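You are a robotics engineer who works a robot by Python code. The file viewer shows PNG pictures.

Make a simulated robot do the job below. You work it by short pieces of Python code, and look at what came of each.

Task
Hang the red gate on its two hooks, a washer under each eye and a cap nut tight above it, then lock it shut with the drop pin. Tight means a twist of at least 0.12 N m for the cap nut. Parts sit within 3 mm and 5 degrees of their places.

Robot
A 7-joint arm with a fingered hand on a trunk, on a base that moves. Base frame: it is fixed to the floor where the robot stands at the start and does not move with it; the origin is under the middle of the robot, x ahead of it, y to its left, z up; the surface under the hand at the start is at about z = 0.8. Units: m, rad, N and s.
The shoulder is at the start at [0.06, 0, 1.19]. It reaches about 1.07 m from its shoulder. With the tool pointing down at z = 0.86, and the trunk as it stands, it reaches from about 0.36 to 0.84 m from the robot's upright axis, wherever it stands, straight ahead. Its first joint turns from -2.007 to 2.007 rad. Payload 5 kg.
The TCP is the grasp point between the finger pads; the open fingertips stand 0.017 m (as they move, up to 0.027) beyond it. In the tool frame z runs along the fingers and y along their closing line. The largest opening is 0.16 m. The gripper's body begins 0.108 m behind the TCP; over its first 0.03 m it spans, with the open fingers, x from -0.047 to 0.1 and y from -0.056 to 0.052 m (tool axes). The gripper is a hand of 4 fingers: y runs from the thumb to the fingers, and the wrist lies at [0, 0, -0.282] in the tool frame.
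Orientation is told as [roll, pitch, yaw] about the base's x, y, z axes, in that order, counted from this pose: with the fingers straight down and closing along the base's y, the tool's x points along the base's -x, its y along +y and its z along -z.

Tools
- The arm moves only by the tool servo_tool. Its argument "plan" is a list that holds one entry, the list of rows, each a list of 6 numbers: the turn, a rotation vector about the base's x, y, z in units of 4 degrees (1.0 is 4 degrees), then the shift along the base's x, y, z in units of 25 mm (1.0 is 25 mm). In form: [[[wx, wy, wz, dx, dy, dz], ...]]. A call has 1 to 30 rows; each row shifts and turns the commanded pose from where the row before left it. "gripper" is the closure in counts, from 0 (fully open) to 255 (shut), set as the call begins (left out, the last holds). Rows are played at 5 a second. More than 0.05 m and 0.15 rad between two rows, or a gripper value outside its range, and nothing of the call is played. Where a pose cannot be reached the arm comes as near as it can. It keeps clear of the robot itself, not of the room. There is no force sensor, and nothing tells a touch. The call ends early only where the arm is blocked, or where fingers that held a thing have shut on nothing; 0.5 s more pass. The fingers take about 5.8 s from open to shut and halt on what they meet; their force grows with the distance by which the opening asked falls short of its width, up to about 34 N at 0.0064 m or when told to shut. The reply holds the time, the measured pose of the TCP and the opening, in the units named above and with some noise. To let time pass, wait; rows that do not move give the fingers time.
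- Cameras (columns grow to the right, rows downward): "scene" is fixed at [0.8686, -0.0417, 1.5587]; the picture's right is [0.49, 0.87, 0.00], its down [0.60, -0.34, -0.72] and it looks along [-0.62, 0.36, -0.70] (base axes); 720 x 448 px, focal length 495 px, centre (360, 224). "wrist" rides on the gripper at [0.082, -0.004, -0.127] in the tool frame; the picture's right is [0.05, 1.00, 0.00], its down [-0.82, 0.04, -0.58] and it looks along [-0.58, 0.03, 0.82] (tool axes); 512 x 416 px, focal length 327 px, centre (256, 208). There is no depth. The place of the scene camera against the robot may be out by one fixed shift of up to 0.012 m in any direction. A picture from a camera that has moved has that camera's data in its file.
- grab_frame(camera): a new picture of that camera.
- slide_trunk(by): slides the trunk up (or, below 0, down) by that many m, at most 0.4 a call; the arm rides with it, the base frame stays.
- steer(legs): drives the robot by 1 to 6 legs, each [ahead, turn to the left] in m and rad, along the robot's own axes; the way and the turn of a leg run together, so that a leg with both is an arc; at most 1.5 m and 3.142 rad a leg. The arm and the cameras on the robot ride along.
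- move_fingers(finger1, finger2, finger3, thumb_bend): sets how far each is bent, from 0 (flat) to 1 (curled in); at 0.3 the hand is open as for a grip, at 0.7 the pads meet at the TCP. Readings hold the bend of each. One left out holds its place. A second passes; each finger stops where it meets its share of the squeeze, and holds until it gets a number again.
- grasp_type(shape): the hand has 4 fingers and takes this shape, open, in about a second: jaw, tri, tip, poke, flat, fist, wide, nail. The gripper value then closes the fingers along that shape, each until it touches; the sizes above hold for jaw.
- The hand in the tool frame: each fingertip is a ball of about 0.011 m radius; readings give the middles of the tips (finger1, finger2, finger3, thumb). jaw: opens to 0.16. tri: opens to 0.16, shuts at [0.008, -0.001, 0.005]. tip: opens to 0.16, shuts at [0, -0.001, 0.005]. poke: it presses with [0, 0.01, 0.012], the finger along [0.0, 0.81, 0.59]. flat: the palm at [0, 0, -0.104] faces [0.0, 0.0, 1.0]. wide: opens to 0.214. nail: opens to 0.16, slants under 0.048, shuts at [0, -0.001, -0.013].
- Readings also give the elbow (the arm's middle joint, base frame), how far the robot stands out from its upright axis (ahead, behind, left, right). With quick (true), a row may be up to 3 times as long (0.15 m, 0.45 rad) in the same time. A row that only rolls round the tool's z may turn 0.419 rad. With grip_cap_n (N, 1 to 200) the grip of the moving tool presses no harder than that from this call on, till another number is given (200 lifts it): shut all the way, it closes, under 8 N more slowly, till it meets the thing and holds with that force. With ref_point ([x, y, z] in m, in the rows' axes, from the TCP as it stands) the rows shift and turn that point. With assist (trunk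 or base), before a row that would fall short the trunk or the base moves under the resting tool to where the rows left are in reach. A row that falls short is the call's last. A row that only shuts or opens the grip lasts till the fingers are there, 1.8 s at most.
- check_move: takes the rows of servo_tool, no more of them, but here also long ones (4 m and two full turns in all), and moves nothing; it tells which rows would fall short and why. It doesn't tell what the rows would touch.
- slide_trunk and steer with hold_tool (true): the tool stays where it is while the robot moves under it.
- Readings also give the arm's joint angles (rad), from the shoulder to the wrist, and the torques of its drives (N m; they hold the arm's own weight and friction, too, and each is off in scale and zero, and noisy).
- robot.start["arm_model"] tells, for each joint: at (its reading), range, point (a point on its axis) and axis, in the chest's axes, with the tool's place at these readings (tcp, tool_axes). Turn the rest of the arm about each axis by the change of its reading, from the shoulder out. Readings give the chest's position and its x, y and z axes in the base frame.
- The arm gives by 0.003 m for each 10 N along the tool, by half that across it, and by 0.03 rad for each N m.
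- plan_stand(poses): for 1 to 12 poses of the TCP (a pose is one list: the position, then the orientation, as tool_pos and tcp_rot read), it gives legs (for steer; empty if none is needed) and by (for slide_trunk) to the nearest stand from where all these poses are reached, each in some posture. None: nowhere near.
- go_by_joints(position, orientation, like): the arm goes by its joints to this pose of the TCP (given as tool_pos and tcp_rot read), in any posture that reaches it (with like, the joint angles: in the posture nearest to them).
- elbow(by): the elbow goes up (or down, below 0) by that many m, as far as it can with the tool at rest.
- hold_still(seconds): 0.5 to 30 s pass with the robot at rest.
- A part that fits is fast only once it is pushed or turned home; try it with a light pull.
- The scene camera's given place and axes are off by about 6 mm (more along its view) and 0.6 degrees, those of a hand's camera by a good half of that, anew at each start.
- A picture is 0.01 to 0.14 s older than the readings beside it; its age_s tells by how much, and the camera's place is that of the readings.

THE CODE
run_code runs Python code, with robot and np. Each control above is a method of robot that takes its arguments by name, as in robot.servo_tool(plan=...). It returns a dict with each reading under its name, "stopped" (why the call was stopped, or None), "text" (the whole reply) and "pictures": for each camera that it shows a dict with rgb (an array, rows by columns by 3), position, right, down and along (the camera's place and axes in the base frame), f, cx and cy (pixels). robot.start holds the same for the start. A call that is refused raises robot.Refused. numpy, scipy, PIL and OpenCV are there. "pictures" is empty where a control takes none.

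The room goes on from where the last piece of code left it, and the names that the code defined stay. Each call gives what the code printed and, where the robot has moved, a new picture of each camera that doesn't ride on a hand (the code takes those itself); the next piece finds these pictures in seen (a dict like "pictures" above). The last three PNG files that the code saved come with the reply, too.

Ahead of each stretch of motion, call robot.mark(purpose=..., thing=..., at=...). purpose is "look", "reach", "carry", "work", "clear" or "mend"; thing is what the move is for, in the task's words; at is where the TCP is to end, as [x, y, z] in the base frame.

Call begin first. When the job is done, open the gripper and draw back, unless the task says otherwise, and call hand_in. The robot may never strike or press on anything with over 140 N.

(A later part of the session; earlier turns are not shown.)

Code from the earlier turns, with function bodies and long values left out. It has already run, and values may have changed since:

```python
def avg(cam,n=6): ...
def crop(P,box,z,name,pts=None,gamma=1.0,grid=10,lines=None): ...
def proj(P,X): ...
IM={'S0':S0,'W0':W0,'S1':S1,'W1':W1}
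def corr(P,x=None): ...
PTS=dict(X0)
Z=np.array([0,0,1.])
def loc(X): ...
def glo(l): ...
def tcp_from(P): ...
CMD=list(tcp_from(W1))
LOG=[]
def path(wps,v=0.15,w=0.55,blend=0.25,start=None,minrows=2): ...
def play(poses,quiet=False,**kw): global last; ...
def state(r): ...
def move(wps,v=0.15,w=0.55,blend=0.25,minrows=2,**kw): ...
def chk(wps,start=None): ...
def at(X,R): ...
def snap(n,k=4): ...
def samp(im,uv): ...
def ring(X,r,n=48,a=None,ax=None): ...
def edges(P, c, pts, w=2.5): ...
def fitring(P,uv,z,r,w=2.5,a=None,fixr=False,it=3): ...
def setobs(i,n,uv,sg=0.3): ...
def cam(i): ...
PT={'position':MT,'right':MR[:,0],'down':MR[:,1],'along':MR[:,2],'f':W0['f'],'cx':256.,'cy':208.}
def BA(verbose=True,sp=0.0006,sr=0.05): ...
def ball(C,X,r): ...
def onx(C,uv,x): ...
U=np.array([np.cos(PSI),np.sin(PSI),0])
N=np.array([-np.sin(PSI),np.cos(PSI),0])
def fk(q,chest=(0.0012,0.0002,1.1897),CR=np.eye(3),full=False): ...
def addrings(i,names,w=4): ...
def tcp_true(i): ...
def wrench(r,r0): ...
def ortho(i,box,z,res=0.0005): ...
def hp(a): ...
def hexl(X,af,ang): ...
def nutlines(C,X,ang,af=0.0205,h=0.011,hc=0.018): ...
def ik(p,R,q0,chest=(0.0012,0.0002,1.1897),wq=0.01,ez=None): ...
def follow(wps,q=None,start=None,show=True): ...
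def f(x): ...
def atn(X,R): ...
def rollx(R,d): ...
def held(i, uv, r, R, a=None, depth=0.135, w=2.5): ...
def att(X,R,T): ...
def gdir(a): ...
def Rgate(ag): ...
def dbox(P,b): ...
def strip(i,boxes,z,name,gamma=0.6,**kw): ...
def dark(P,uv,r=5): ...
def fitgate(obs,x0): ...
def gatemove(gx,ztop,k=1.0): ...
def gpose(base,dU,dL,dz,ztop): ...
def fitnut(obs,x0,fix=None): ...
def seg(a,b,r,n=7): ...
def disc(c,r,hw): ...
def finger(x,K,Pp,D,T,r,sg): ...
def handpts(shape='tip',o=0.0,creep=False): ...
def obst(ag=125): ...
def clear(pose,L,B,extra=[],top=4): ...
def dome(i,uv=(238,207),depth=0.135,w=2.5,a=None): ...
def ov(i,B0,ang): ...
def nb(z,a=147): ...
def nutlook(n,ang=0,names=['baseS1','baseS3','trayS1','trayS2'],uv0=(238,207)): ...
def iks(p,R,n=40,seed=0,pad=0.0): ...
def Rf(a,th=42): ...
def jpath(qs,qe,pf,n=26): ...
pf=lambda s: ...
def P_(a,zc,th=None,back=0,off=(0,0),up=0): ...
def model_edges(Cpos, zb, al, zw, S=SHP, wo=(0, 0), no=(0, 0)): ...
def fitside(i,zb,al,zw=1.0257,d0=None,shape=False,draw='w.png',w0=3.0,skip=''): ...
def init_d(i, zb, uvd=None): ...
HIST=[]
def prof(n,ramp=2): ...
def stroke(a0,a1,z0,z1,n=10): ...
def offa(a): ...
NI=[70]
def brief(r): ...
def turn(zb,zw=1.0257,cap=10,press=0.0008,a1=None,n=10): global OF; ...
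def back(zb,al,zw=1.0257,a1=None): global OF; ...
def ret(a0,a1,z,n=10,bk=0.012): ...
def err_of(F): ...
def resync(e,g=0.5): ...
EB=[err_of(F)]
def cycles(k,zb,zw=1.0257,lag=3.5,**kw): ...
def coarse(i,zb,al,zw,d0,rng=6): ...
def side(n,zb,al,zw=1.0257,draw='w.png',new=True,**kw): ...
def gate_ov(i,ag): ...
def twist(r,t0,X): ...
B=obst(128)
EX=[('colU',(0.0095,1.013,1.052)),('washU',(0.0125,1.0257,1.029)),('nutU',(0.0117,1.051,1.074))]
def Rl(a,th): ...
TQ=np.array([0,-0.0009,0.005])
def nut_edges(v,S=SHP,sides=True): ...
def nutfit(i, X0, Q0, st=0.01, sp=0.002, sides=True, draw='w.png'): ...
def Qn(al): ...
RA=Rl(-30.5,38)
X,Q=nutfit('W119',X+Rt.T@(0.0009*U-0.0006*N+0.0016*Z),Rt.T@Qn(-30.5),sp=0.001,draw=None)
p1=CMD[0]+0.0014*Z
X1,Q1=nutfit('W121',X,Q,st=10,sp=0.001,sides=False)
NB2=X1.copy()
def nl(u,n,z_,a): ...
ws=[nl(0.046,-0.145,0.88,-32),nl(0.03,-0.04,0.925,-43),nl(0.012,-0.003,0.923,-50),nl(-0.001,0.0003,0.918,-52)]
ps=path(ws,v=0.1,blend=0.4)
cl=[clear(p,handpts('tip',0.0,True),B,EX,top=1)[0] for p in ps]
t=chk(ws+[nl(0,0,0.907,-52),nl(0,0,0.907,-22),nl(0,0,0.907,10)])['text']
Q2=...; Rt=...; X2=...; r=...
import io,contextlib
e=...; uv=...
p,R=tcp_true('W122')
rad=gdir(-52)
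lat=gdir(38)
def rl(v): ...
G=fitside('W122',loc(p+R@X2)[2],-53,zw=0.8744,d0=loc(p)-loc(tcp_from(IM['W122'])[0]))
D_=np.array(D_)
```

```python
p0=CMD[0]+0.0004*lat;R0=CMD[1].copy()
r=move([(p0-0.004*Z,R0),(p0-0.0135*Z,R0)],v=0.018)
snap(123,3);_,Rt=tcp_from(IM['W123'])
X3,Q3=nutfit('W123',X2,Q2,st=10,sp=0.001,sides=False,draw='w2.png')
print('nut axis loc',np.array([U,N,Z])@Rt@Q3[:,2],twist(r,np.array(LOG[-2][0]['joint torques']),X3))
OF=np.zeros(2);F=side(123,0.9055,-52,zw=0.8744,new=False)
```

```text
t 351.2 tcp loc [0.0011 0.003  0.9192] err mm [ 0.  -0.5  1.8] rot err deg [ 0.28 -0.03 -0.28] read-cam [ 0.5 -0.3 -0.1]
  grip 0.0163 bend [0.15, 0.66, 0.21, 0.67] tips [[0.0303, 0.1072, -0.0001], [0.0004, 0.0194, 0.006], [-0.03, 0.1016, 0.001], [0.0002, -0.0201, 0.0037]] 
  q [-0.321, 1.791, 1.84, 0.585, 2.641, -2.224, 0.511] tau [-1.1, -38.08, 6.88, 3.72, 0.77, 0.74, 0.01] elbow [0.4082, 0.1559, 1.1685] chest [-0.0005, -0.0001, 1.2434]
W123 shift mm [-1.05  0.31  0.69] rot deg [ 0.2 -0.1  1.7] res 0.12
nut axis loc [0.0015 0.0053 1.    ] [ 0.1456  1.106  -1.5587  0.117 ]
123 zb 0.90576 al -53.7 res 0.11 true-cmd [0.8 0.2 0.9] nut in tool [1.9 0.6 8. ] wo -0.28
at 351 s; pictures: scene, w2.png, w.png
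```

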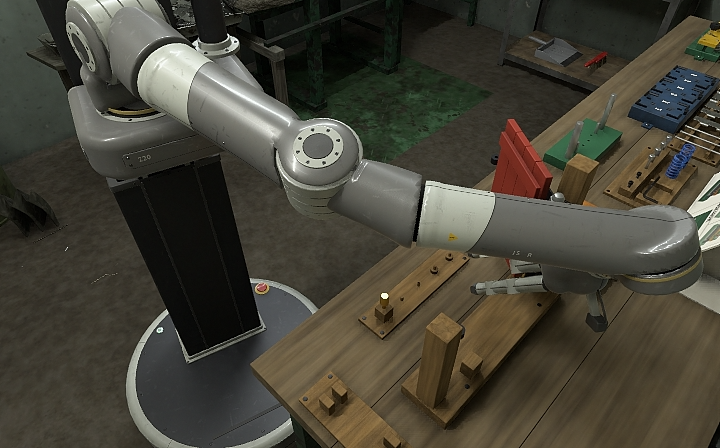

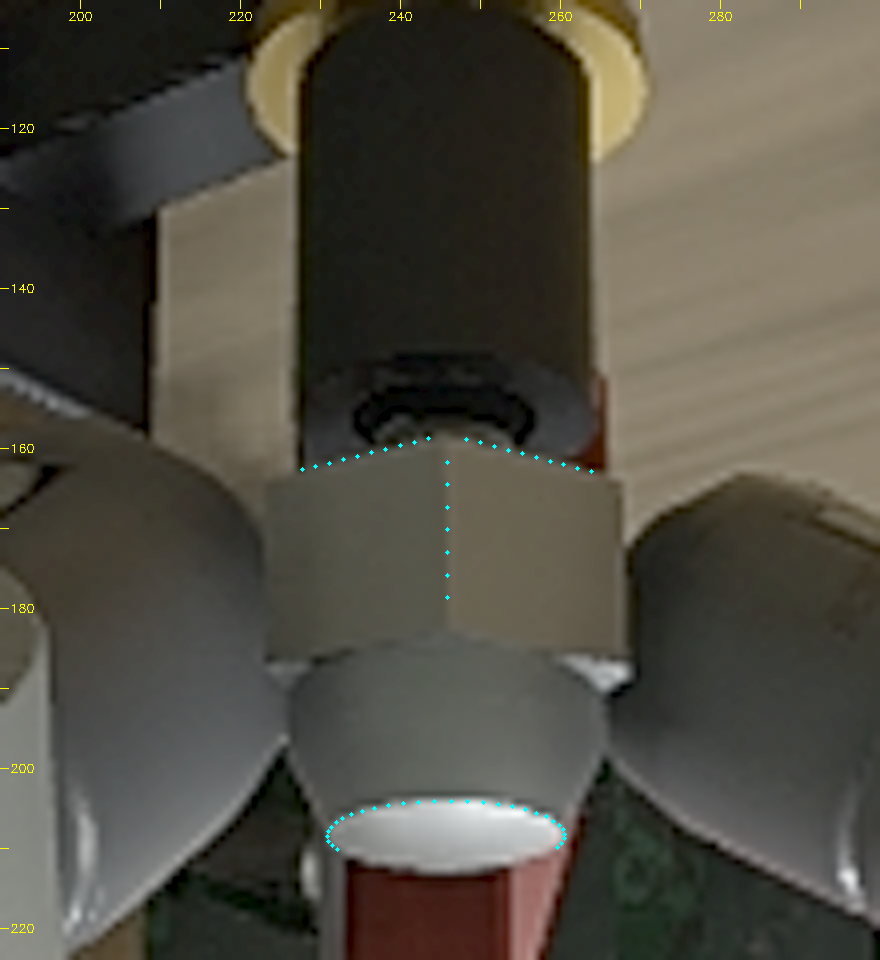

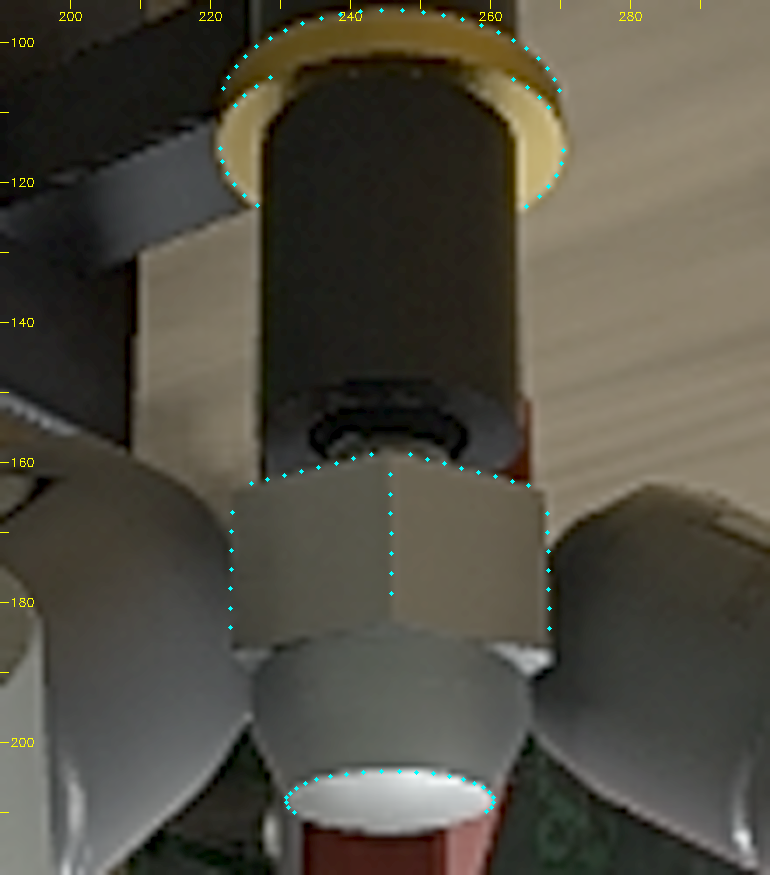

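```python
robot.mark(purpose='work',thing='cap nut on the lower hook',at=[float(v) for v in nl(0,0,0.9,8)[0]])
c0=loc(CMD[0]+CMD[1]@NB2);print(c0)
ps=[nl(*(c0+np.array([-0.0002*s,0.0005*s,-0.0007*min(1,s*5)-0.0002*s])),-52+60*s) for s in prof(11)]
print([clear(p,handpts('tip',0.0,True),B,EX,top=1)[0] for p in ps])
r=play(ps)
F=side(124,0.9055,6.5,zw=0.8744)
crop(IM['W124'],(0,0,512,416),2,'w2.png',gamma=0.7)
```

```text
[-0.0007  0.0001  0.9045]
[(6.2, 'th', 'strapL'), (6.0, 'th', 'strapL'), (6.0, 'th', 'strapL'), (6.3, 'th', 'strapL'), (6.7, 'th', 'strapL'), (7.2, 'th', 'strapL'), (7.8, 'th', 'strapL'), (8.2, 'f2', 'strapL'), (6.3, 'f2', 'strapL'), (5.2, 'f2', 'strapL'), (4.9, 'f2', 'strapL')]
t 353.9 tcp loc [0.0027 0.0009 0.9187] err mm [-0.  -0.3  2.1] rot err deg [ 0.2  -0.19  0.16] read-cam [ 0.6 -0.6 -2. ]
  grip 0.0174 bend [0.19, 0.66, 0.27, 0.66] tips [[0.0296, 0.1007, 0.0034], [-0.0002, 0.018, 0.0055], [-0.0298, 0.0941, 0.0038], [0.0002, -0.0201, 0.0037]] 
  q [0.26, 1.93, 1.679, 1.609, 1.913, -1.3, 1.435] tau [-0.64, -26.93, 12.3, 4.73, 0.53, 0.92, 0.06] elbow [0.4208, -0.0545, 1.109] chest [-0.0008, -0.0009, 1.2409]
124 zb 0.90574 al 4.2 res 0.12 true-cmd [ 0.7 -0.8  0.9] nut in tool [1.7 0.3 7. ] wo -0.07
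at 354 s; pictures: scene, w.png, w2.png
```

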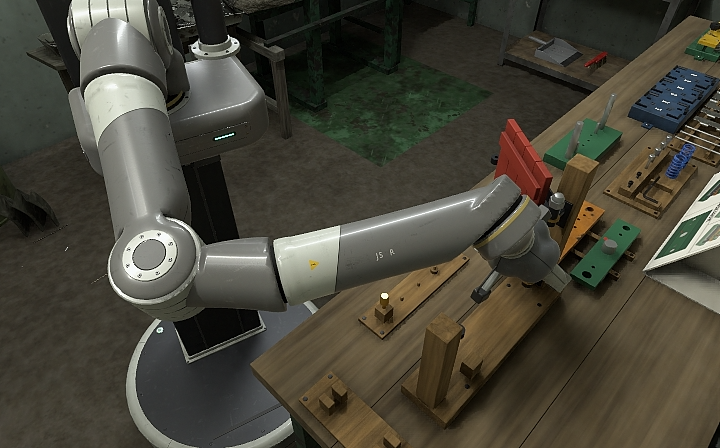

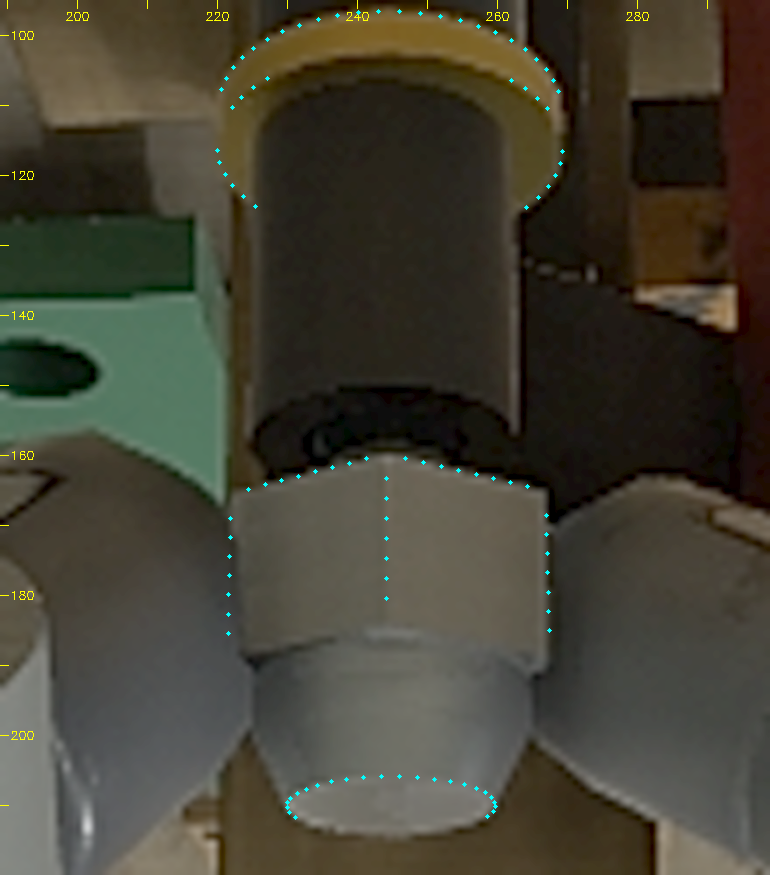

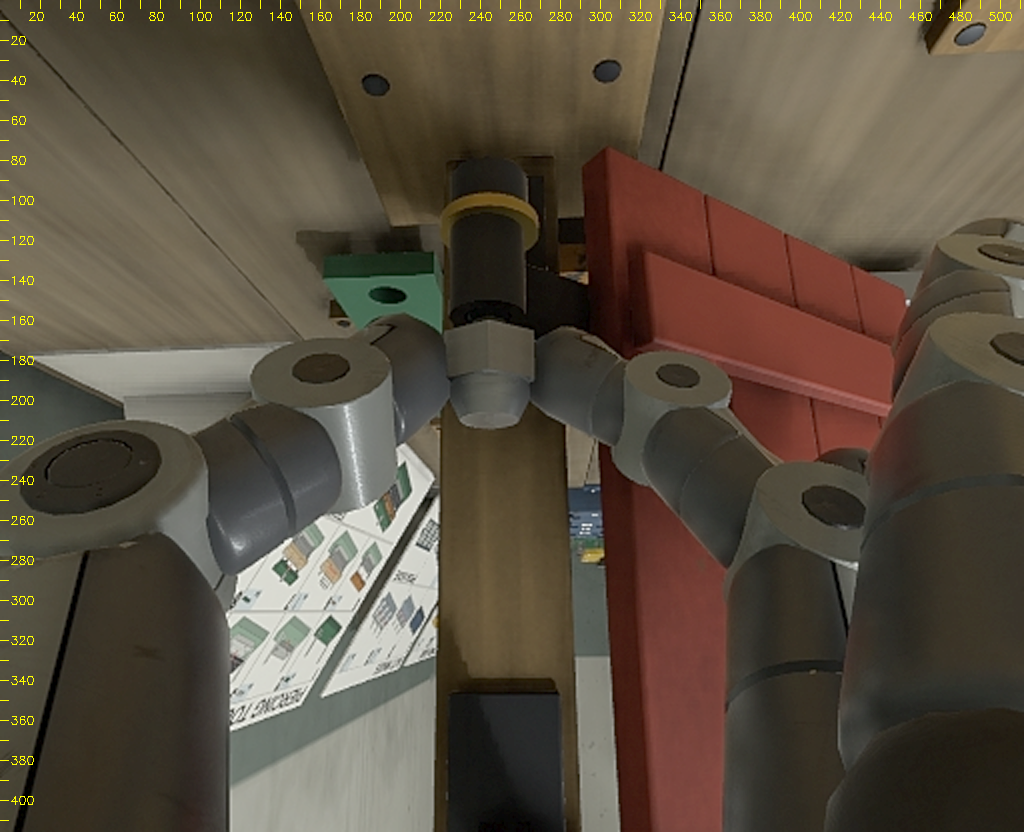

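```python
TH=38;A0,A1=-52,8;ZG=0.0056;ZW=0.8744
def P_(a,zc,th=None,back=0,off=(0,0),up=0):
    R=Rl(a,TH if th is None else th);p,_=att(glo([off[0],off[1],zc+up]),R,TQ);return (p-back*R[:,2],R)
def offa(a): return np.array([np.interp(a,[-52,8],[-0.0007,-0.0006]),np.interp(a,[-52,8],[-0.0001,0.0006])])
print([clear(p,handpts('tip',0.006),B,EX,top=1)[0] for p in ret(A1,A0,0.9056+ZG)])
NI[0]=125
F=back(0.9056,-55.8,ZW);EB[0]=err_of(F)
if abs(F['zb']-0.9056)<0.0004 and F['res']<0.2 and not F['r']['stopped']:
    F=cycles(4,F['zb'],ZW,lag=3.0,cap=10)
```

```text
[(5.5, 'f2', 'gate'), (5.7, 'f2', 'gate'), (7.5, 'f2', 'gate'), (9.6, 'f2', 'gate'), (12.9, 'f2', 'gate'), (16.6, 'f2', 'gate'), (18.2, 'th', 'strapL'), (14.3, 'th', 'post'), (9.6, 'th', 'post'), (5.8, 'th', 'post'), (3.6, 'th', 'post'), (2.5, 'th', 'post')]
   t 357.4 grip 0.0269 tips [0.0001, 0.0244, 0.0062] [-0.0008, -0.0259, 0.0041] q5 2.683 tau [-0.8, -37.22, 7.62, 3.35, 0.93, 0.56, 0.11] elb 1.1666
125 zb 0.90567 al -55.9 res 0.11 true-cmd [ 0.4 -1.6  0.8] nut in tool [ 1.9 -1.7  4.9] wo -0.27
   t 360.8 grip 0.0165 tips [-0.0001, 0.0171, 0.006] [0.0005, -0.0209, 0.0042] q5 1.911 tau [0.15, -26.05, 12.14, 4.38, 0.47, 0.63, 0.13] elb 1.1112
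126 zb 0.90563 al 3.7 res 0.19 true-cmd [-0.9 -0.5  0.8] nut in tool [ 1.4 -1.   4.5] wo -0.13
   t 364.5 grip 0.0255 tips [-0.0002, 0.024, 0.0072] [-0.0004, -0.0262, 0.0041] q5 2.686 tau [-0.16, -37.46, 7.17, 3.73, 0.87, 0.65, 0.08] elb 1.1724
127 zb 0.90542 al -56.5 res 0.12 true-cmd [0.9 0.5 0.5] nut in tool [ 0.3 -0.8  6.1] wo -0.31
   t 367.7 grip 0.0146 tips [0.0008, 0.0171, 0.007] [0.0, -0.0208, 0.0028] q5 1.927 tau [-0.07, -27.3, 12.88, 3.99, 0.33, 1.19, -0.02] elb 1.1164
128 zb 0.90545 al 4.3 res 0.17 true-cmd [ 0.8 -0.2  0.4] nut in tool [-0.  -0.4  5.1] wo -0.07
   t 371.4 grip 0.0258 tips [-0.0004, 0.0246, 0.0071] [0.0002, -0.026, 0.0033] q5 2.679 tau [-0.51, -37.55, 7.56, 3.18, 0.92, 0.63, 0.05] elb 1.1694
129 zb 0.90519 al -55.8 res 0.12 true-cmd [ 1. -1.  1.] nut in tool [ 1.5 -1.8  5.7] wo -0.24
   t 374.6 grip 0.0139 tips [-0.0003, 0.0166, 0.0067] [0.0003, -0.0214, 0.0039] q5 1.929 tau [-0.06, -27.88, 13.82, 3.65, 0.58, 1.13, 0.12] elb 1.1239
130 zb 0.90509 al 3.8 res 0.11 true-cmd [-0.5 -0.4  0.4] nut in tool [ 1.  -0.8  4.5] wo 0.04
   t 378.4 grip 0.0247 tips [0.0003, 0.025, 0.0067] [0.0004, -0.0264, 0.0039] q5 2.665 tau [-0.32, -38.59, 6.98, 4.16, 0.89, 0.61, 0.09] elb 1.1683
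131 zb 0.90505 al -56.9 res 0.12 true-cmd [0.1 1.1 0.3] nut in tool [0.1 0.1 5.9] wo -0.29
   t 381.6 grip 0.0133 tips [0.0001, 0.0173, 0.0061] [0.0001, -0.021, 0.0041] q5 1.913 tau [-0.3, -28.02, 13.85, 5.08, 0.86, 1.27, 0.09] elb 1.1157
132 zb 0.90502 al 4.7 res 0.17 true-cmd [ 0.8 -0.4  0.8] nut in tool [ 0.2 -0.6  5.5] wo -0.02
   t 385.4 grip 0.0263 tips [-0.0001, 0.0246, 0.0057] [-0.0005, -0.0256, 0.0054] q5 2.686 tau [-0.46, -37.73, 7.44, 3.05, 0.89, 0.52, 0.09] elb 1.1686
133 zb 0.90486 al -55.0 res 0.11 true-cmd [ 1.2 -1.   2.3] nut in tool [ 2.1 -2.1  6.8] wo -0.37
at 385 s; pictures: scene, w1.png, w.png
```

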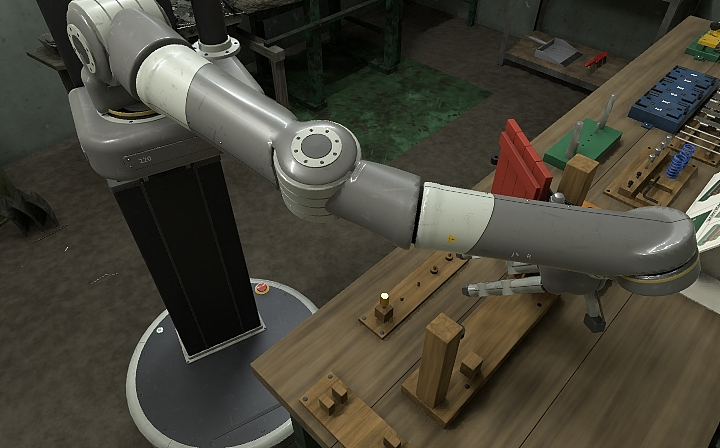

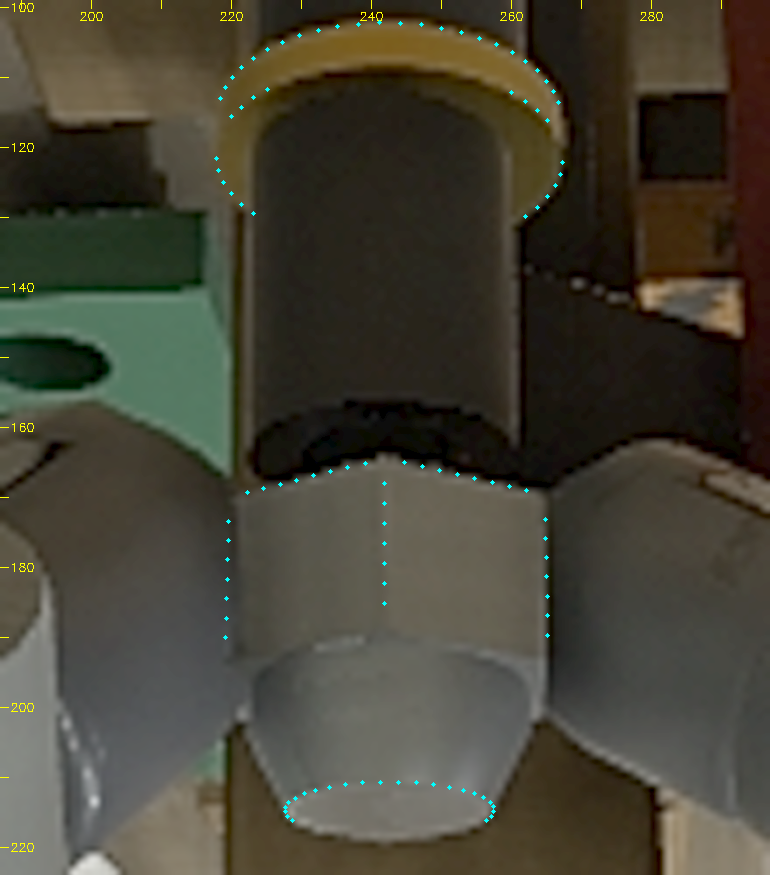

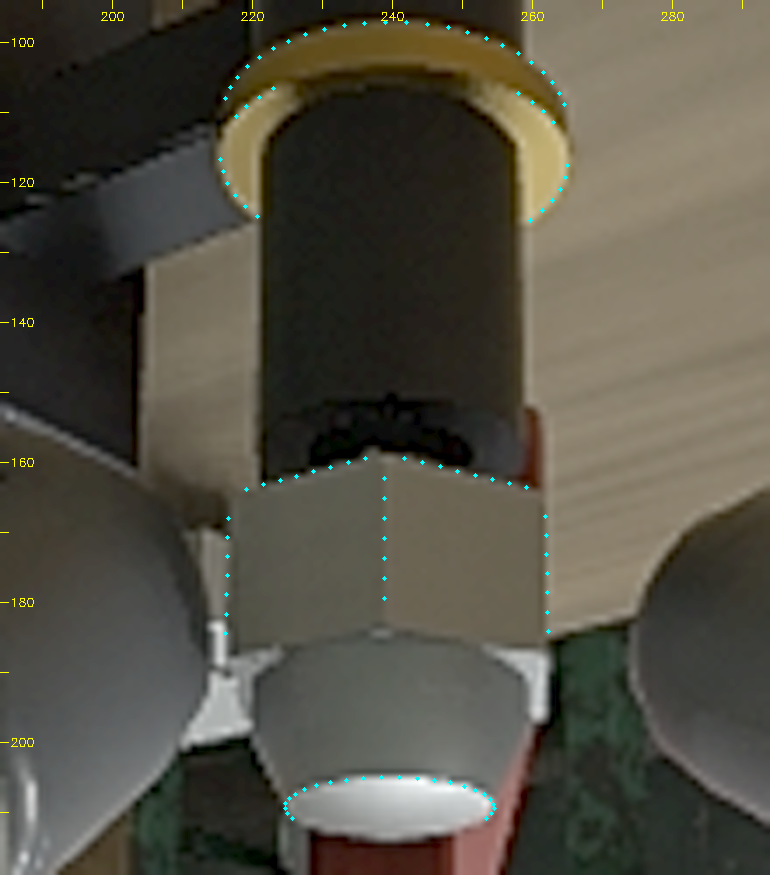

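```python
F=cycles(9,F['zb'],ZW,lag=3.6,cap=10)
```

```text
t 388.8 grip 0.0156 tips [0.0004, 0.0177, 0.0063] [-0.0001, -0.0202, 0.0039] q5 1.923 tau [-0.39, -26.03, 12.75, 3.88, 0.52, 0.72, 0.04] elb 1.1169
134 zb 0.90476 al 4.7 res 0.13 true-cmd [ 0.4 -0.7  2.2] nut in tool [ 1.4 -1.1  6.4] wo -0.01
   t 392.8 grip 0.0262 tips [-0.0001, 0.0241, 0.0057] [0.0008, -0.0259, 0.0043] q5 2.684 tau [-0.56, -37.74, 7.37, 3.56, 0.92, 0.59, 0.15] elb 1.1692
135 zb 0.90451 al -55.7 res 0.11 true-cmd [ 1.2 -0.2  0.7] nut in tool [ 0.8 -1.5  6.1] wo -0.28
   t 396.2 grip 0.016 tips [-0.0002, 0.0176, 0.0061] [0.0009, -0.0208, 0.0046] q5 1.934 tau [-0.56, -26.36, 11.9, 4.58, 0.73, 0.68, 0.01] elb 1.1217
136 zb 0.90455 al 4.1 res 0.19 true-cmd [ 0.7 -0.2  1.1] nut in tool [ 0.4 -0.5  5.6] wo 0.00
   t 399.6 grip 0.0255 tips [0.0006, 0.0242, 0.0059] [0.0004, -0.0259, 0.0045] q5 2.653 tau [-0.54, -38.8, 7.12, 3.61, 0.94, 0.63, 0.12] elb 1.1675
137 zb 0.90436 al -55.5 res 0.13 true-cmd [ 0.1 -0.4  0.2] nut in tool [ 1.  -0.8  5. ] wo -0.28
   t 402.8 grip 0.0151 tips [-0.0006, 0.0175, 0.0061] [0.0002, -0.0202, 0.004] q5 1.911 tau [-0.22, -26.16, 12.52, 4.86, 0.75, 0.47, 0.11] elb 1.1113
138 zb 0.90426 al 3.3 res 0.18 true-cmd [ 0.3 -0.3  0.9] nut in tool [ 0.6 -0.6  5.3] wo -0.14
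   t 406.6 grip 0.0277 tips [0.0, 0.0244, 0.005] [-0.001, -0.0265, 0.0041] q5 2.695 tau [-0.7, -38.16, 7.13, 3.15, 0.87, 0.63, 0.1] elb 1.1687
139 zb 0.90416 al -55.8 res 0.12 true-cmd [0.7 0.7 0.9] nut in tool [ 0.5 -0.6  6.3] wo -0.36
   t 409.8 grip 0.0166 tips [-0.0001, 0.0173, 0.0058] [0.0006, -0.0205, 0.0044] q5 1.92 tau [-0.21, -27.33, 13.43, 4.6, 0.52, 1.37, 0.06] elb 1.1201
140 zb 0.90403 al 3.8 res 0.15 true-cmd [ 0.7 -0.5  1.1] nut in tool [ 0.6 -0.8  5.8] wo -0.11
   t 413.4 grip 0.0266 tips [0.0001, 0.0242, 0.0068] [0.0002, -0.0262, 0.0052] q5 2.656 tau [-0.69, -37.96, 7.19, 3.87, 0.84, 0.65, 0.09] elb 1.165
141 zb 0.90389 al -56.8 res 0.11 true-cmd [-0.1 -0.5  0.2] nut in tool [ 1.3 -0.6  5. ] wo -0.30
   t 416.6 grip 0.0164 tips [-0.0001, 0.0169, 0.0066] [0.0001, -0.0212, 0.0039] q5 1.911 tau [-0.38, -27.13, 11.99, 5.61, 0.84, 0.8, 0.13] elb 1.107
142 zb 0.90392 al 2.2 res 0.13 true-cmd [ 0.1 -0.5  0.9] nut in tool [ 0.8 -0.9  5.1] wo -0.12
   t 420.2 grip 0.0259 tips [0.0001, 0.0239, 0.0057] [0.0001, -0.0265, 0.004] q5 2.684 tau [-0.89, -37.92, 6.93, 3.32, 0.86, 0.5, 0.15] elb 1.1677
143 zb 0.90365 al -57.9 res 0.10 true-cmd [ 0.4 -1.   1. ] nut in tool [ 1.8 -1.3  5.5] wo -0.25
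   t 423.4 grip 0.0158 tips [0.0006, 0.0174, 0.0063] [0.0005, -0.0206, 0.0041] q5 1.916 tau [1.18, -26.83, 11.35, 4.4, 0.44, 0.01, 0.12] elb 1.1152
144 zb 0.90373 al 2.1 res 0.18 true-cmd [ 0.1 -0.5  1.5] nut in tool [ 1.  -0.9  5.5] wo -0.07
halt after stroke
at 423 s; pictures: scene, w.png, w1.png
```

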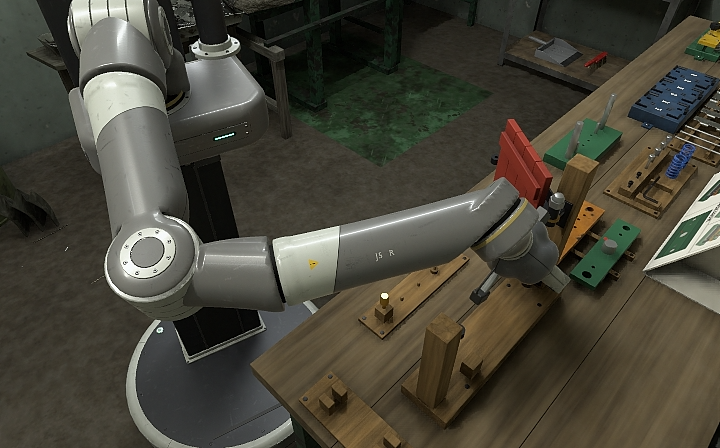

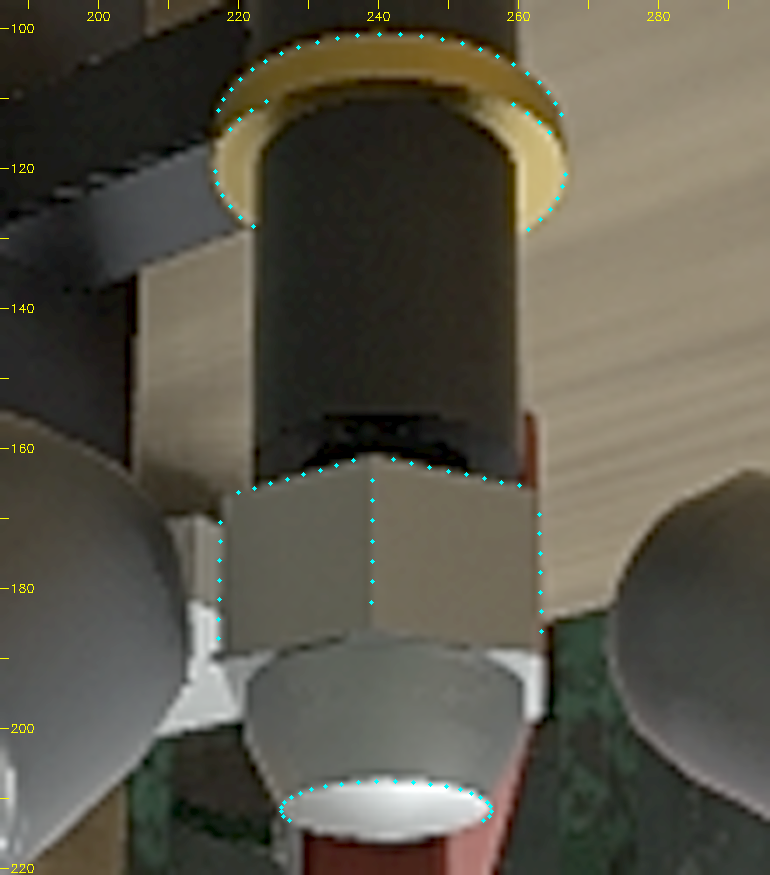

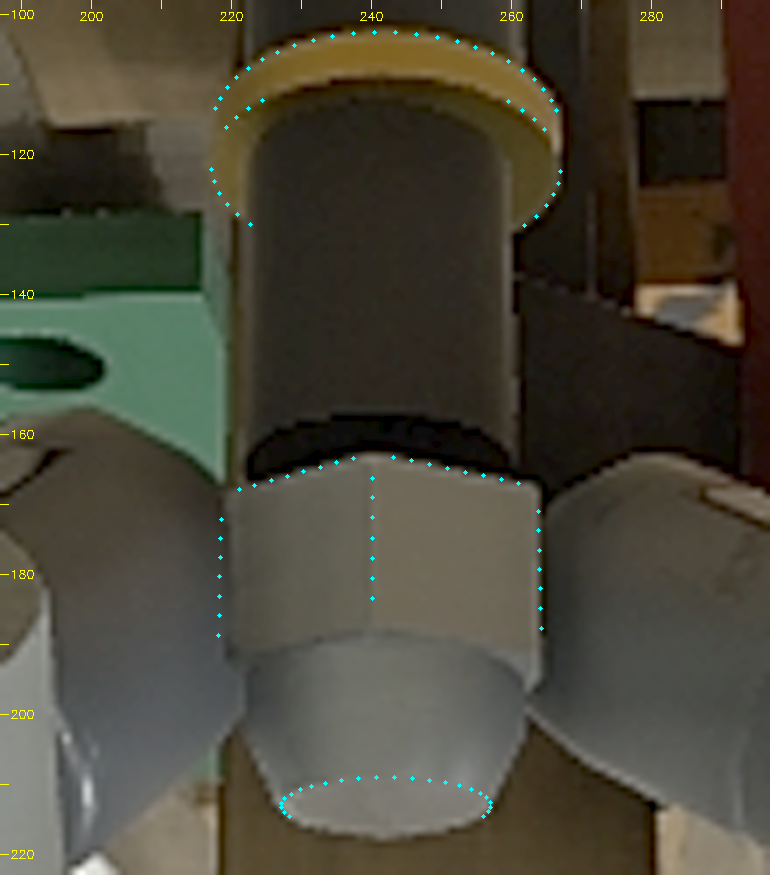

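```python
def cycles(k,F,zw,**kw):
    for _ in range(k):
        zb,al=F['zb'],F['al']
        F=turn(zb,zw,**kw)
        if F['r']['stopped'] or abs(F['al']-al-60)>3.5 or abs(F['al']-A1+4)>6 or F['res']>0.3 or abs(F['zb']-zb)>0.001: print('halt after stroke');return F
        resync((err_of(F)+EB[0])/2,0.5);al=F['al']
        F=back(zb-0.0002,al-60,zw);EB[0]=err_of(F)
        if F['r']['stopped'] or F['res']>0.25 or abs(F['al']-al+60)>3.5 or F['zb']>zb-0.00002: print('halt after return');return F
    return F
resync((err_of(F)+EB[0])/2,0.5)
F=back(0.9035,F['al']-60,ZW);EB[0]=err_of(F)
F=cycles(12,F,ZW,cap=13)
```

```text
t 427.1 grip 0.026 tips [0.0008, 0.0239, 0.0055] [-0.0001, -0.0264, 0.0054] q5 2.693 tau [0.11, -38.08, 7.2, 2.58, 0.85, 0.54, 0.11] elb 1.1692
145 zb 0.90354 al -58.6 res 0.10 true-cmd [0.8 0.4 0.9] nut in tool [ 0.5 -0.8  6.2] wo -0.21
   t 430.2 grip 0.0161 tips [-0.0001, 0.0169, 0.0054] [0.0002, -0.0208, 0.0041] q5 1.932 tau [-0.81, -27.43, 13.58, 4.95, 0.79, 1.21, 0.06] elb 1.121
146 zb 0.90336 al 3.0 res 0.18 true-cmd [ 0.6 -0.3  0.9] nut in tool [ 0.5 -0.7  5.6] wo -0.07
   t 434.0 grip 0.0258 tips [-0.0001, 0.0242, 0.0064] [-0.0006, -0.0266, 0.004] q5 2.649 tau [-0.92, -38.26, 6.49, 3.63, 0.9, 0.72, 0.14] elb 1.1665
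147 zb 0.90327 al -56.4 res 0.11 true-cmd [0.6 0.8 0.5] nut in tool [ 0.3 -0.5  6.1] wo -0.25
   t 437.2 grip 0.0158 tips [0.0009, 0.0164, 0.0053] [-0.0001, -0.0201, 0.004] q5 1.909 tau [-1.56, -27.48, 14.25, 5.33, 1.11, 1.36, -0.05] elb 1.1082
148 zb 0.90319 al 3.8 res 0.16 true-cmd [ 0.6 -0.2  1.1] nut in tool [ 0.5 -0.5  5.6] wo -0.15
   t 440.9 grip 0.0248 tips [-0.0002, 0.024, 0.0069] [0.0003, -0.0255, 0.004] q5 2.663 tau [0.2, -36.84, 7.6, 3.83, 0.85, 0.54, 0.09] elb 1.1654
149 zb 0.90310 al -56.1 res 0.11 true-cmd [1.3 0.3 1.8] nut in tool [ 1.  -1.4  7.1] wo -0.29
   t 444.2 grip 0.0145 tips [0.0001, 0.0171, 0.0058] [-0.0003, -0.0213, 0.0041] q5 1.923 tau [-1.28, -26.88, 12.82, 4.2, 0.62, 0.89, 0.04] elb 1.1159
150 zb 0.90303 al 4.1 res 0.18 true-cmd [ 0.8 -0.6  1.8] nut in tool [ 0.8 -1.   6.3] wo -0.17
   t 447.7 grip 0.0269 tips [-0.0004, 0.0242, 0.0061] [-0.0005, -0.0262, 0.0035] q5 2.681 tau [-0.73, -38.04, 7.12, 2.28, 1.01, 0.37, 0.07] elb 1.1659
151 zb 0.90295 al -56.2 res 0.11 true-cmd [-0.5 -0.8  0.8] nut in tool [ 1.8 -0.5  5.1] wo -0.22
   t 450.9 grip 0.0162 tips [0.0006, 0.0173, 0.0056] [0.0004, -0.0212, 0.0044] q5 1.93 tau [0.29, -27.66, 13.06, 5.2, 1.08, 0.71, 0.11] elb 1.1212
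152 zb 0.90281 al 3.7 res 0.18 true-cmd [-0.3 -1.   0.9] nut in tool [ 1.2 -1.4  5. ] wo -0.18
   t 454.7 grip 0.0263 tips [0.0001, 0.0241, 0.0059] [-0.0001, -0.026, 0.0055] q5 2.648 tau [-0.17, -37.87, 7.26, 3.35, 0.87, 0.52, 0.16] elb 1.165
153 zb 0.90271 al -56.6 res 0.11 true-cmd [ 0.9 -1.5  0.9] nut in tool [ 1.8 -2.   5.3] wo -0.24
   t 458.1 grip 0.0157 tips [0.0001, 0.0175, 0.006] [0.0003, -0.0207, 0.0037] q5 1.918 tau [0.32, -27.73, 14.18, 4.43, 0.29, 1.1, 0.08] elb 1.1104
154 zb 0.90261 al 3.9 res 0.18 true-cmd [-0.  -0.5  1.3] nut in tool [ 1.2 -0.9  5.4] wo -0.07
   t 461.6 grip 0.0281 tips [0.0, 0.0238, 0.0065] [-0.0005, -0.0259, 0.0032] q5 2.663 tau [-0.53, -38.07, 7.19, 3.24, 0.92, 0.63, 0.1] elb 1.1663
155 zb 0.90248 al -55.8 res 0.17 true-cmd [ 1.3 -0.6  0.4] nut in tool [ 0.7 -1.8  5.6] wo -0.27
   t 465.1 grip 0.0177 tips [-0.0001, 0.0171, 0.0051] [0.0005, -0.0218, 0.0029] q5 1.918 tau [1.62, -29.43, 14.94, 3.41, -0.04, 1.49, 0.01] elb 1.1155
156 zb 0.90248 al 4.5 res 0.19 true-cmd [ 0.5 -0.7  1.1] nut in tool [ 0.6 -1.   5.5] wo -0.09
   t 468.6 grip 0.0283 tips [0.0003, 0.0241, 0.0057] [0.0009, -0.0263, 0.0032] q5 2.7 tau [-0.17, -38.81, 6.83, 3.2, 0.9, 0.65, 0.14] elb 1.17
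157 zb 0.90223 al -55.9 res 0.10 true-cmd [ 1.5 -0.1  0.6] nut in tool [ 0.5 -1.7  6. ] wo -0.35
   t 471.9 grip 0.0172 tips [-0.0002, 0.017, 0.0073] [0.0008, -0.0212, 0.0029] q5 1.927 tau [-0.13, -27.46, 14.11, 4.23, 0.48, 1.33, 0.01] elb 1.1177
158 zb 0.90227 al 4.2 res 0.17 true-cmd [ 0.7 -0.6  1.5] nut in tool [ 0.6 -0.9  5.9] wo -0.09
   t 475.5 grip 0.0282 tips [0.0003, 0.0227, 0.0049] [0.0003, -0.0264, 0.0043] q5 2.656 tau [-0.35, -37.77, 7.19, 3.51, 0.94, 0.61, 0.1] elb 1.1621
159 zb 0.90208 al -55.4 res 0.19 true-cmd [ 0.7 -0.   0.7] nut in tool [ 0.7 -1.1  5.8] wo -0.35
   t 478.9 grip 0.0163 tips [0.0001, 0.0178, 0.0052] [-0.0006, -0.0201, 0.0036] q5 1.916 tau [1.2, -27.37, 12.46, 3.81, 0.29, 0.63, 0.14] elb 1.1125
160 zb 0.90200 al 3.7 res 0.19 true-cmd [0.3 0.4 1.3] nut in tool [1.  0.1 5.6] wo -0.07
   t 482.7 grip 0.0268 tips [0.0002, 0.0244, 0.0059] [0.0005, -0.0264, 0.0041] q5 2.683 tau [-0.7, -38.0, 7.08, 3.53, 0.95, 0.58, 0.13] elb 1.1656
161 zb 0.90179 al -56.2 res 0.11 true-cmd [ 0.7 -1.1  1.5] nut in tool [ 2.1 -1.6  6. ] wo -0.25
   t 486.1 grip 0.0158 tips [0.0003, 0.0164, 0.0055] [0.0004, -0.0212, 0.0046] q5 1.925 tau [0.82, -26.33, 12.46, 3.67, 0.27, 0.59, 0.13] elb 1.1166
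162 zb 0.90182 al 4.1 res 0.17 true-cmd [-0.1 -0.6  2. ] nut in tool [ 1.6 -1.   5.8] wo -0.02
   t 489.7 grip 0.027 tips [0.0002, 0.0236, 0.0058] [0.0002, -0.0256, 0.0036] q5 2.691 tau [-0.92, -38.26, 7.76, 2.92, 1.01, 0.47, 0.03] elb 1.1719
163 zb 0.90171 al -56.0 res 0.11 true-cmd [1.6 0.6 1.3] nut in tool [ 0.3 -1.4  6.9] wo -0.27
   t 493.2 grip 0.0151 tips [-0.0004, 0.0176, 0.0056] [0.0006, -0.02, 0.0038] q5 1.923 tau [-1.87, -26.2, 13.67, 5.21, 1.04, 1.17, 0.09] elb 1.1198
164 zb 0.90159 al 4.7 res 0.17 true-cmd [1.  0.1 1.6] nut in tool [ 0.6 -0.2  6.3] wo -0.09
   t 496.7 grip 0.0268 tips [-0.0001, 0.0241, 0.006] [0.0001, -0.0261, 0.0038] q5 2.67 tau [-0.63, -38.25, 7.0, 3.44, 0.97, 0.47, 0.1] elb 1.1669
165 zb 0.90143 al -56.3 res 0.11 true-cmd [1.1 0.  0.5] nut in tool [ 0.6 -1.3  5.9] wo -0.34
   t 500.1 grip 0.0142 tips [-0.0005, 0.0167, 0.006] [-0.0004, -0.0202, 0.0035] q5 1.922 tau [-0.95, -26.2, 12.18, 5.54, 0.9, 0.69, 0.12] elb 1.115
166 zb 0.90143 al 3.8 res 0.18 true-cmd [ 0.3 -0.1  1.8] nut in tool [ 1.2 -0.5  5.9] wo -0.05
   t 503.6 grip 0.0277 tips [-0.0003, 0.0241, 0.0064] [0.0001, -0.0258, 0.004] q5 2.669 tau [-0.27, -38.53, 7.38, 3.3, 0.85, 0.6, 0.06] elb 1.1635
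167 zb 0.90123 al -55.8 res 0.19 true-cmd [-0.4 -0.8  0.6] nut in tool [ 1.7 -0.6  5. ] wo -0.40
   t 507.1 grip 0.0158 tips [-0.0001, 0.0156, 0.0065] [-0.0004, -0.0212, 0.0039] q5 1.925 tau [0.82, -26.62, 12.91, 3.78, 0.44, 0.44, 0.05] elb 1.1131
168 zb 0.90123 al 4.4 res 0.12 true-cmd [ 0.  -1.1  1.7] nut in tool [ 1.2 -1.5  5.7] wo -0.01
   t 510.5 grip 0.027 tips [0.0, 0.024, 0.0055] [0.0005, -0.0267, 0.0049] q5 2.653 tau [-0.33, -38.4, 6.86, 3.63, 0.84, 0.57, 0.15] elb 1.1672
169 zb 0.90101 al -55.4 res 0.11 true-cmd [ 0.3 -0.7 -0.4] nut in tool [ 0.8 -1.1  4.5] wo -0.34
at 511 s; pictures: scene, w1.png, w.png
```

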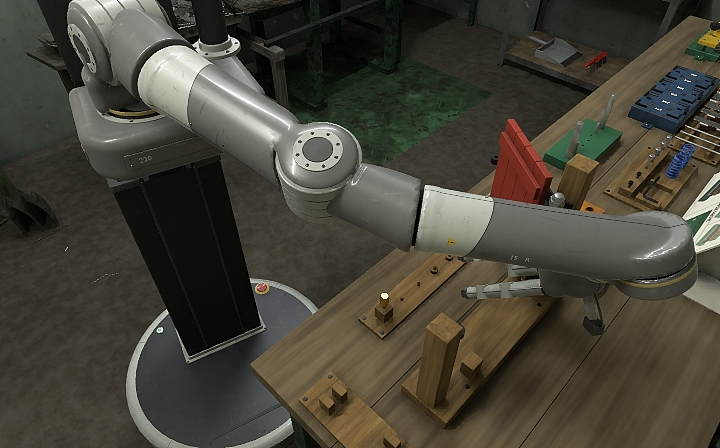

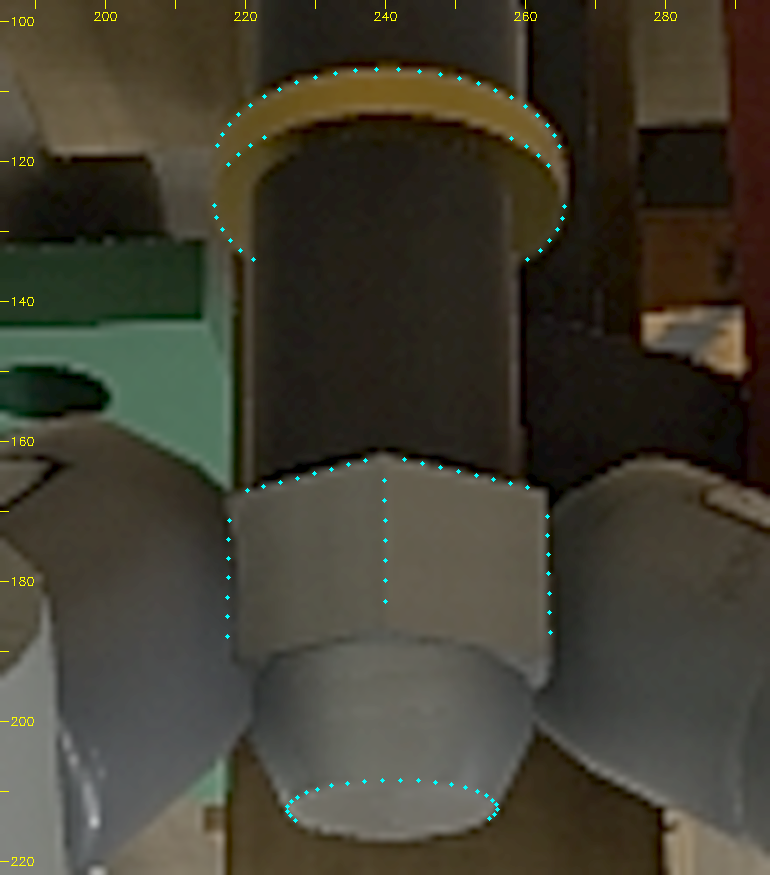

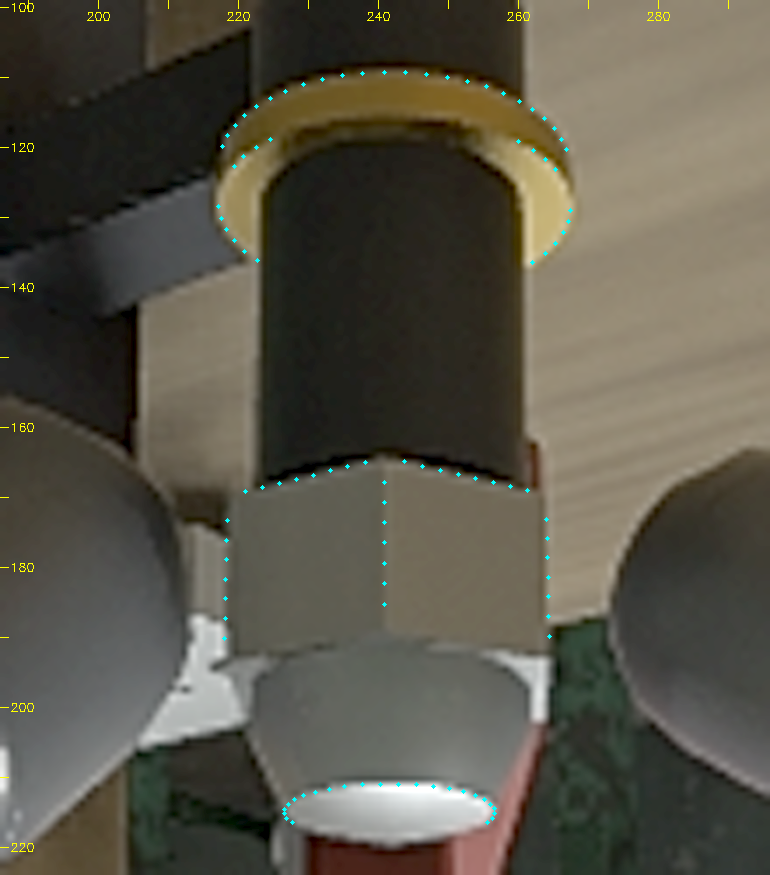

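```python
F=cycles(1,F,ZW,cap=13)
def best_al(n,zb,zw,d0=None):
    i='W%d'%n;out=[]
    p,R=tcp_from(IM[i]);d0=loc(CMD[0])-np.r_[OF,-0.0008]-loc(p)
    for a in np.arange(-60,0,4.):
        d=coarse(i,zb,a,zw,d0,rng=8);C=dict(corr(IM[i]));C['position']=C['position']+d[0]*U+d[1]*N+d[2]*Z
        E=[e for e in model_edges(C['position'],zb,a,zw) if e[2] in 'bv'];X=np.array([e[0] for e in E]);uv=proj(C,X);t=proj(C,X+1e-4*np.array([e[1] for e in E]))-uv;nn=np.c_[-t[:,1],t[:,0]];nn/=np.linalg.norm(nn,axis=1)[:,None]
        out.append((np.sqrt(np.linalg.norm(samp(IM[i]['rgb'],uv+0.8*nn)-samp(IM[i]['rgb'],uv-0.8*nn),axis=-1)).mean(),a))
    return max(out)[1]
if NI[0]==172 and F['zb']<0.90095:
    z=F['zb']+ZG;zb=F['zb']
    r=play([(CMD[0].copy(),CMD[1].copy())]+stroke(A0,-28,z-0.0003,z-0.0003,6),quiet=True,gripper=255,grip_cap_n=25);OF=offa(-28);brief(r)
    IM['W172']=avg('wrist',2);a=best_al(172,zb,ZW);print(a)
    F=side(172,zb,a,ZW,new=False);NI[0]=173
```

```text
t 513.9 grip 0.0152 tips [0.0005, 0.0167, 0.0064] [0.0005, -0.0204, 0.0046] q5 1.911 tau [0.3, -28.92, 15.04, 4.02, 0.49, 1.59, 0.23] elb 1.1084
170 zb 0.90102 al -1.6 res 0.21 true-cmd [ 0.1 -1.   0.7] nut in tool [ 0.6 -1.4  4.9] wo -0.28
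halt after stroke
at 514 s; pictures: scene, w1.png
```

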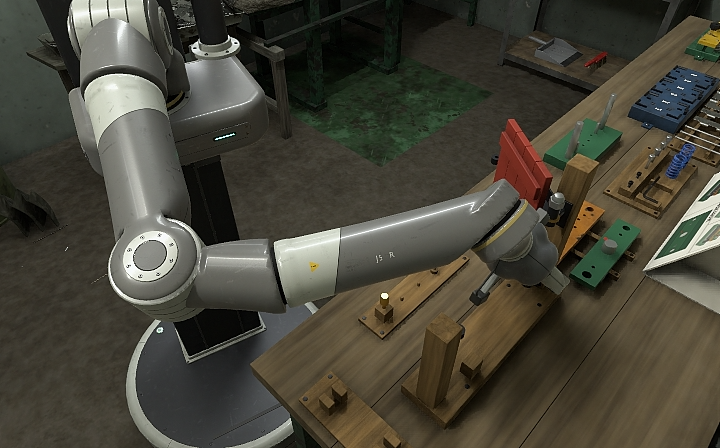

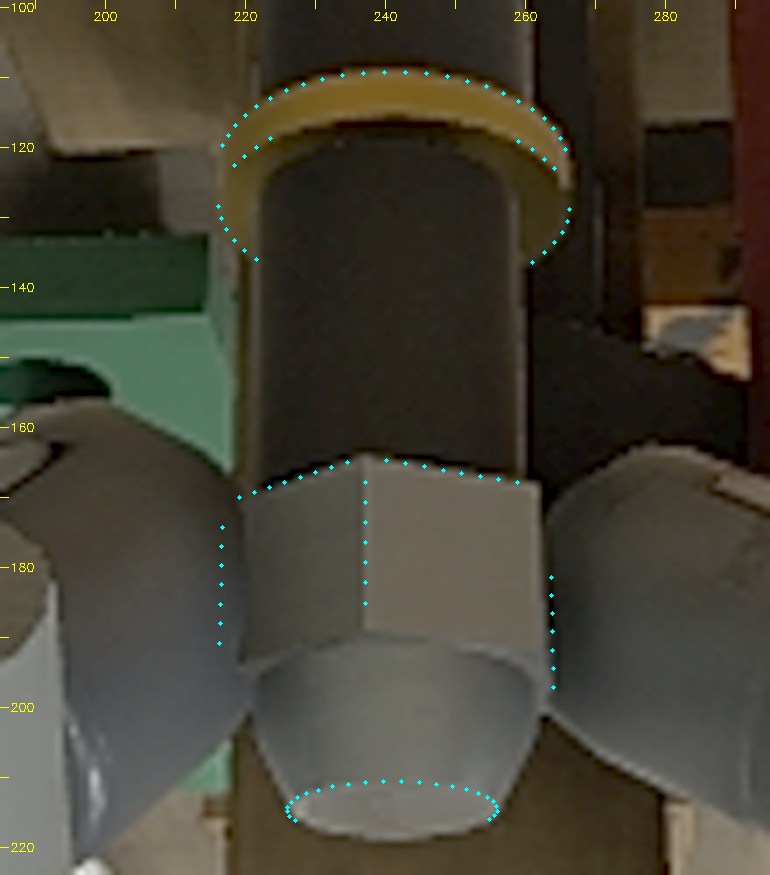

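```python
zb=0.9009;z=0.90101+ZG-0.0008
for a in (12,14,16,18): print(a,clear(P_(a,z+0.0007),handpts('tip',0,True),B,EX,top=4))
r=play([(CMD[0].copy(),CMD[1].copy())]+stroke(8,16,z,z+0.0004,4),quiet=True,gripper=255,grip_cap_n=25);OF=offa(16);brief(r)
F=side(171,zb,0,ZW);NI[0]=172
T2=np.array([F_['r']['joint torques'] for n,F_ in HIST if 'r' in F_ and n%2==0 and 126<=n<170]);print(T2.mean(0),T2.std(0))
crop(IM['W171'],(0,0,512,416),2,'w2.png',gamma=0.7)
```

```text
12 [(0.3, 'f2', 'strapL'), (6.2, 'th', 'strapL'), (6.4, 'f2', 'gate'), (10.0, 'f3', 'gate')]
14 [(-0.6, 'f2', 'strapL'), (5.2, 'f2', 'gate'), (6.4, 'th', 'strapL'), (6.6, 'f3', 'gate')]
16 [(-1.3, 'f2', 'strapL'), (3.1, 'f3', 'gate'), (3.9, 'f2', 'gate'), (6.7, 'th', 'strapL')]
18 [(-1.3, 'f2', 'strapL'), (-0.4, 'f3', 'gate'), (2.6, 'f2', 'gate'), (6.9, 'th', 'strapL')]
   t 515.1 grip 0.0149 tips [0.0005, 0.0167, 0.0064] [0.0005, -0.0204, 0.0046] q5 1.766 tau [0.88, -26.99, 13.91, 5.22, 0.59, 1.01, 0.2] elb 1.109
171 zb 0.90077 al 7.4 res 0.19 true-cmd [-0.8 -1.  -0.5] nut in tool [ 0.9 -1.6  4. ] wo -0.43
[ -0.1086 -27.0855  13.0568   4.4905   0.605    0.9036   0.0718] [0.8712 0.8085 0.893  0.6435 0.2903 0.3723 0.0535]
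at 515 s; pictures: scene, w.png, w2.png
```

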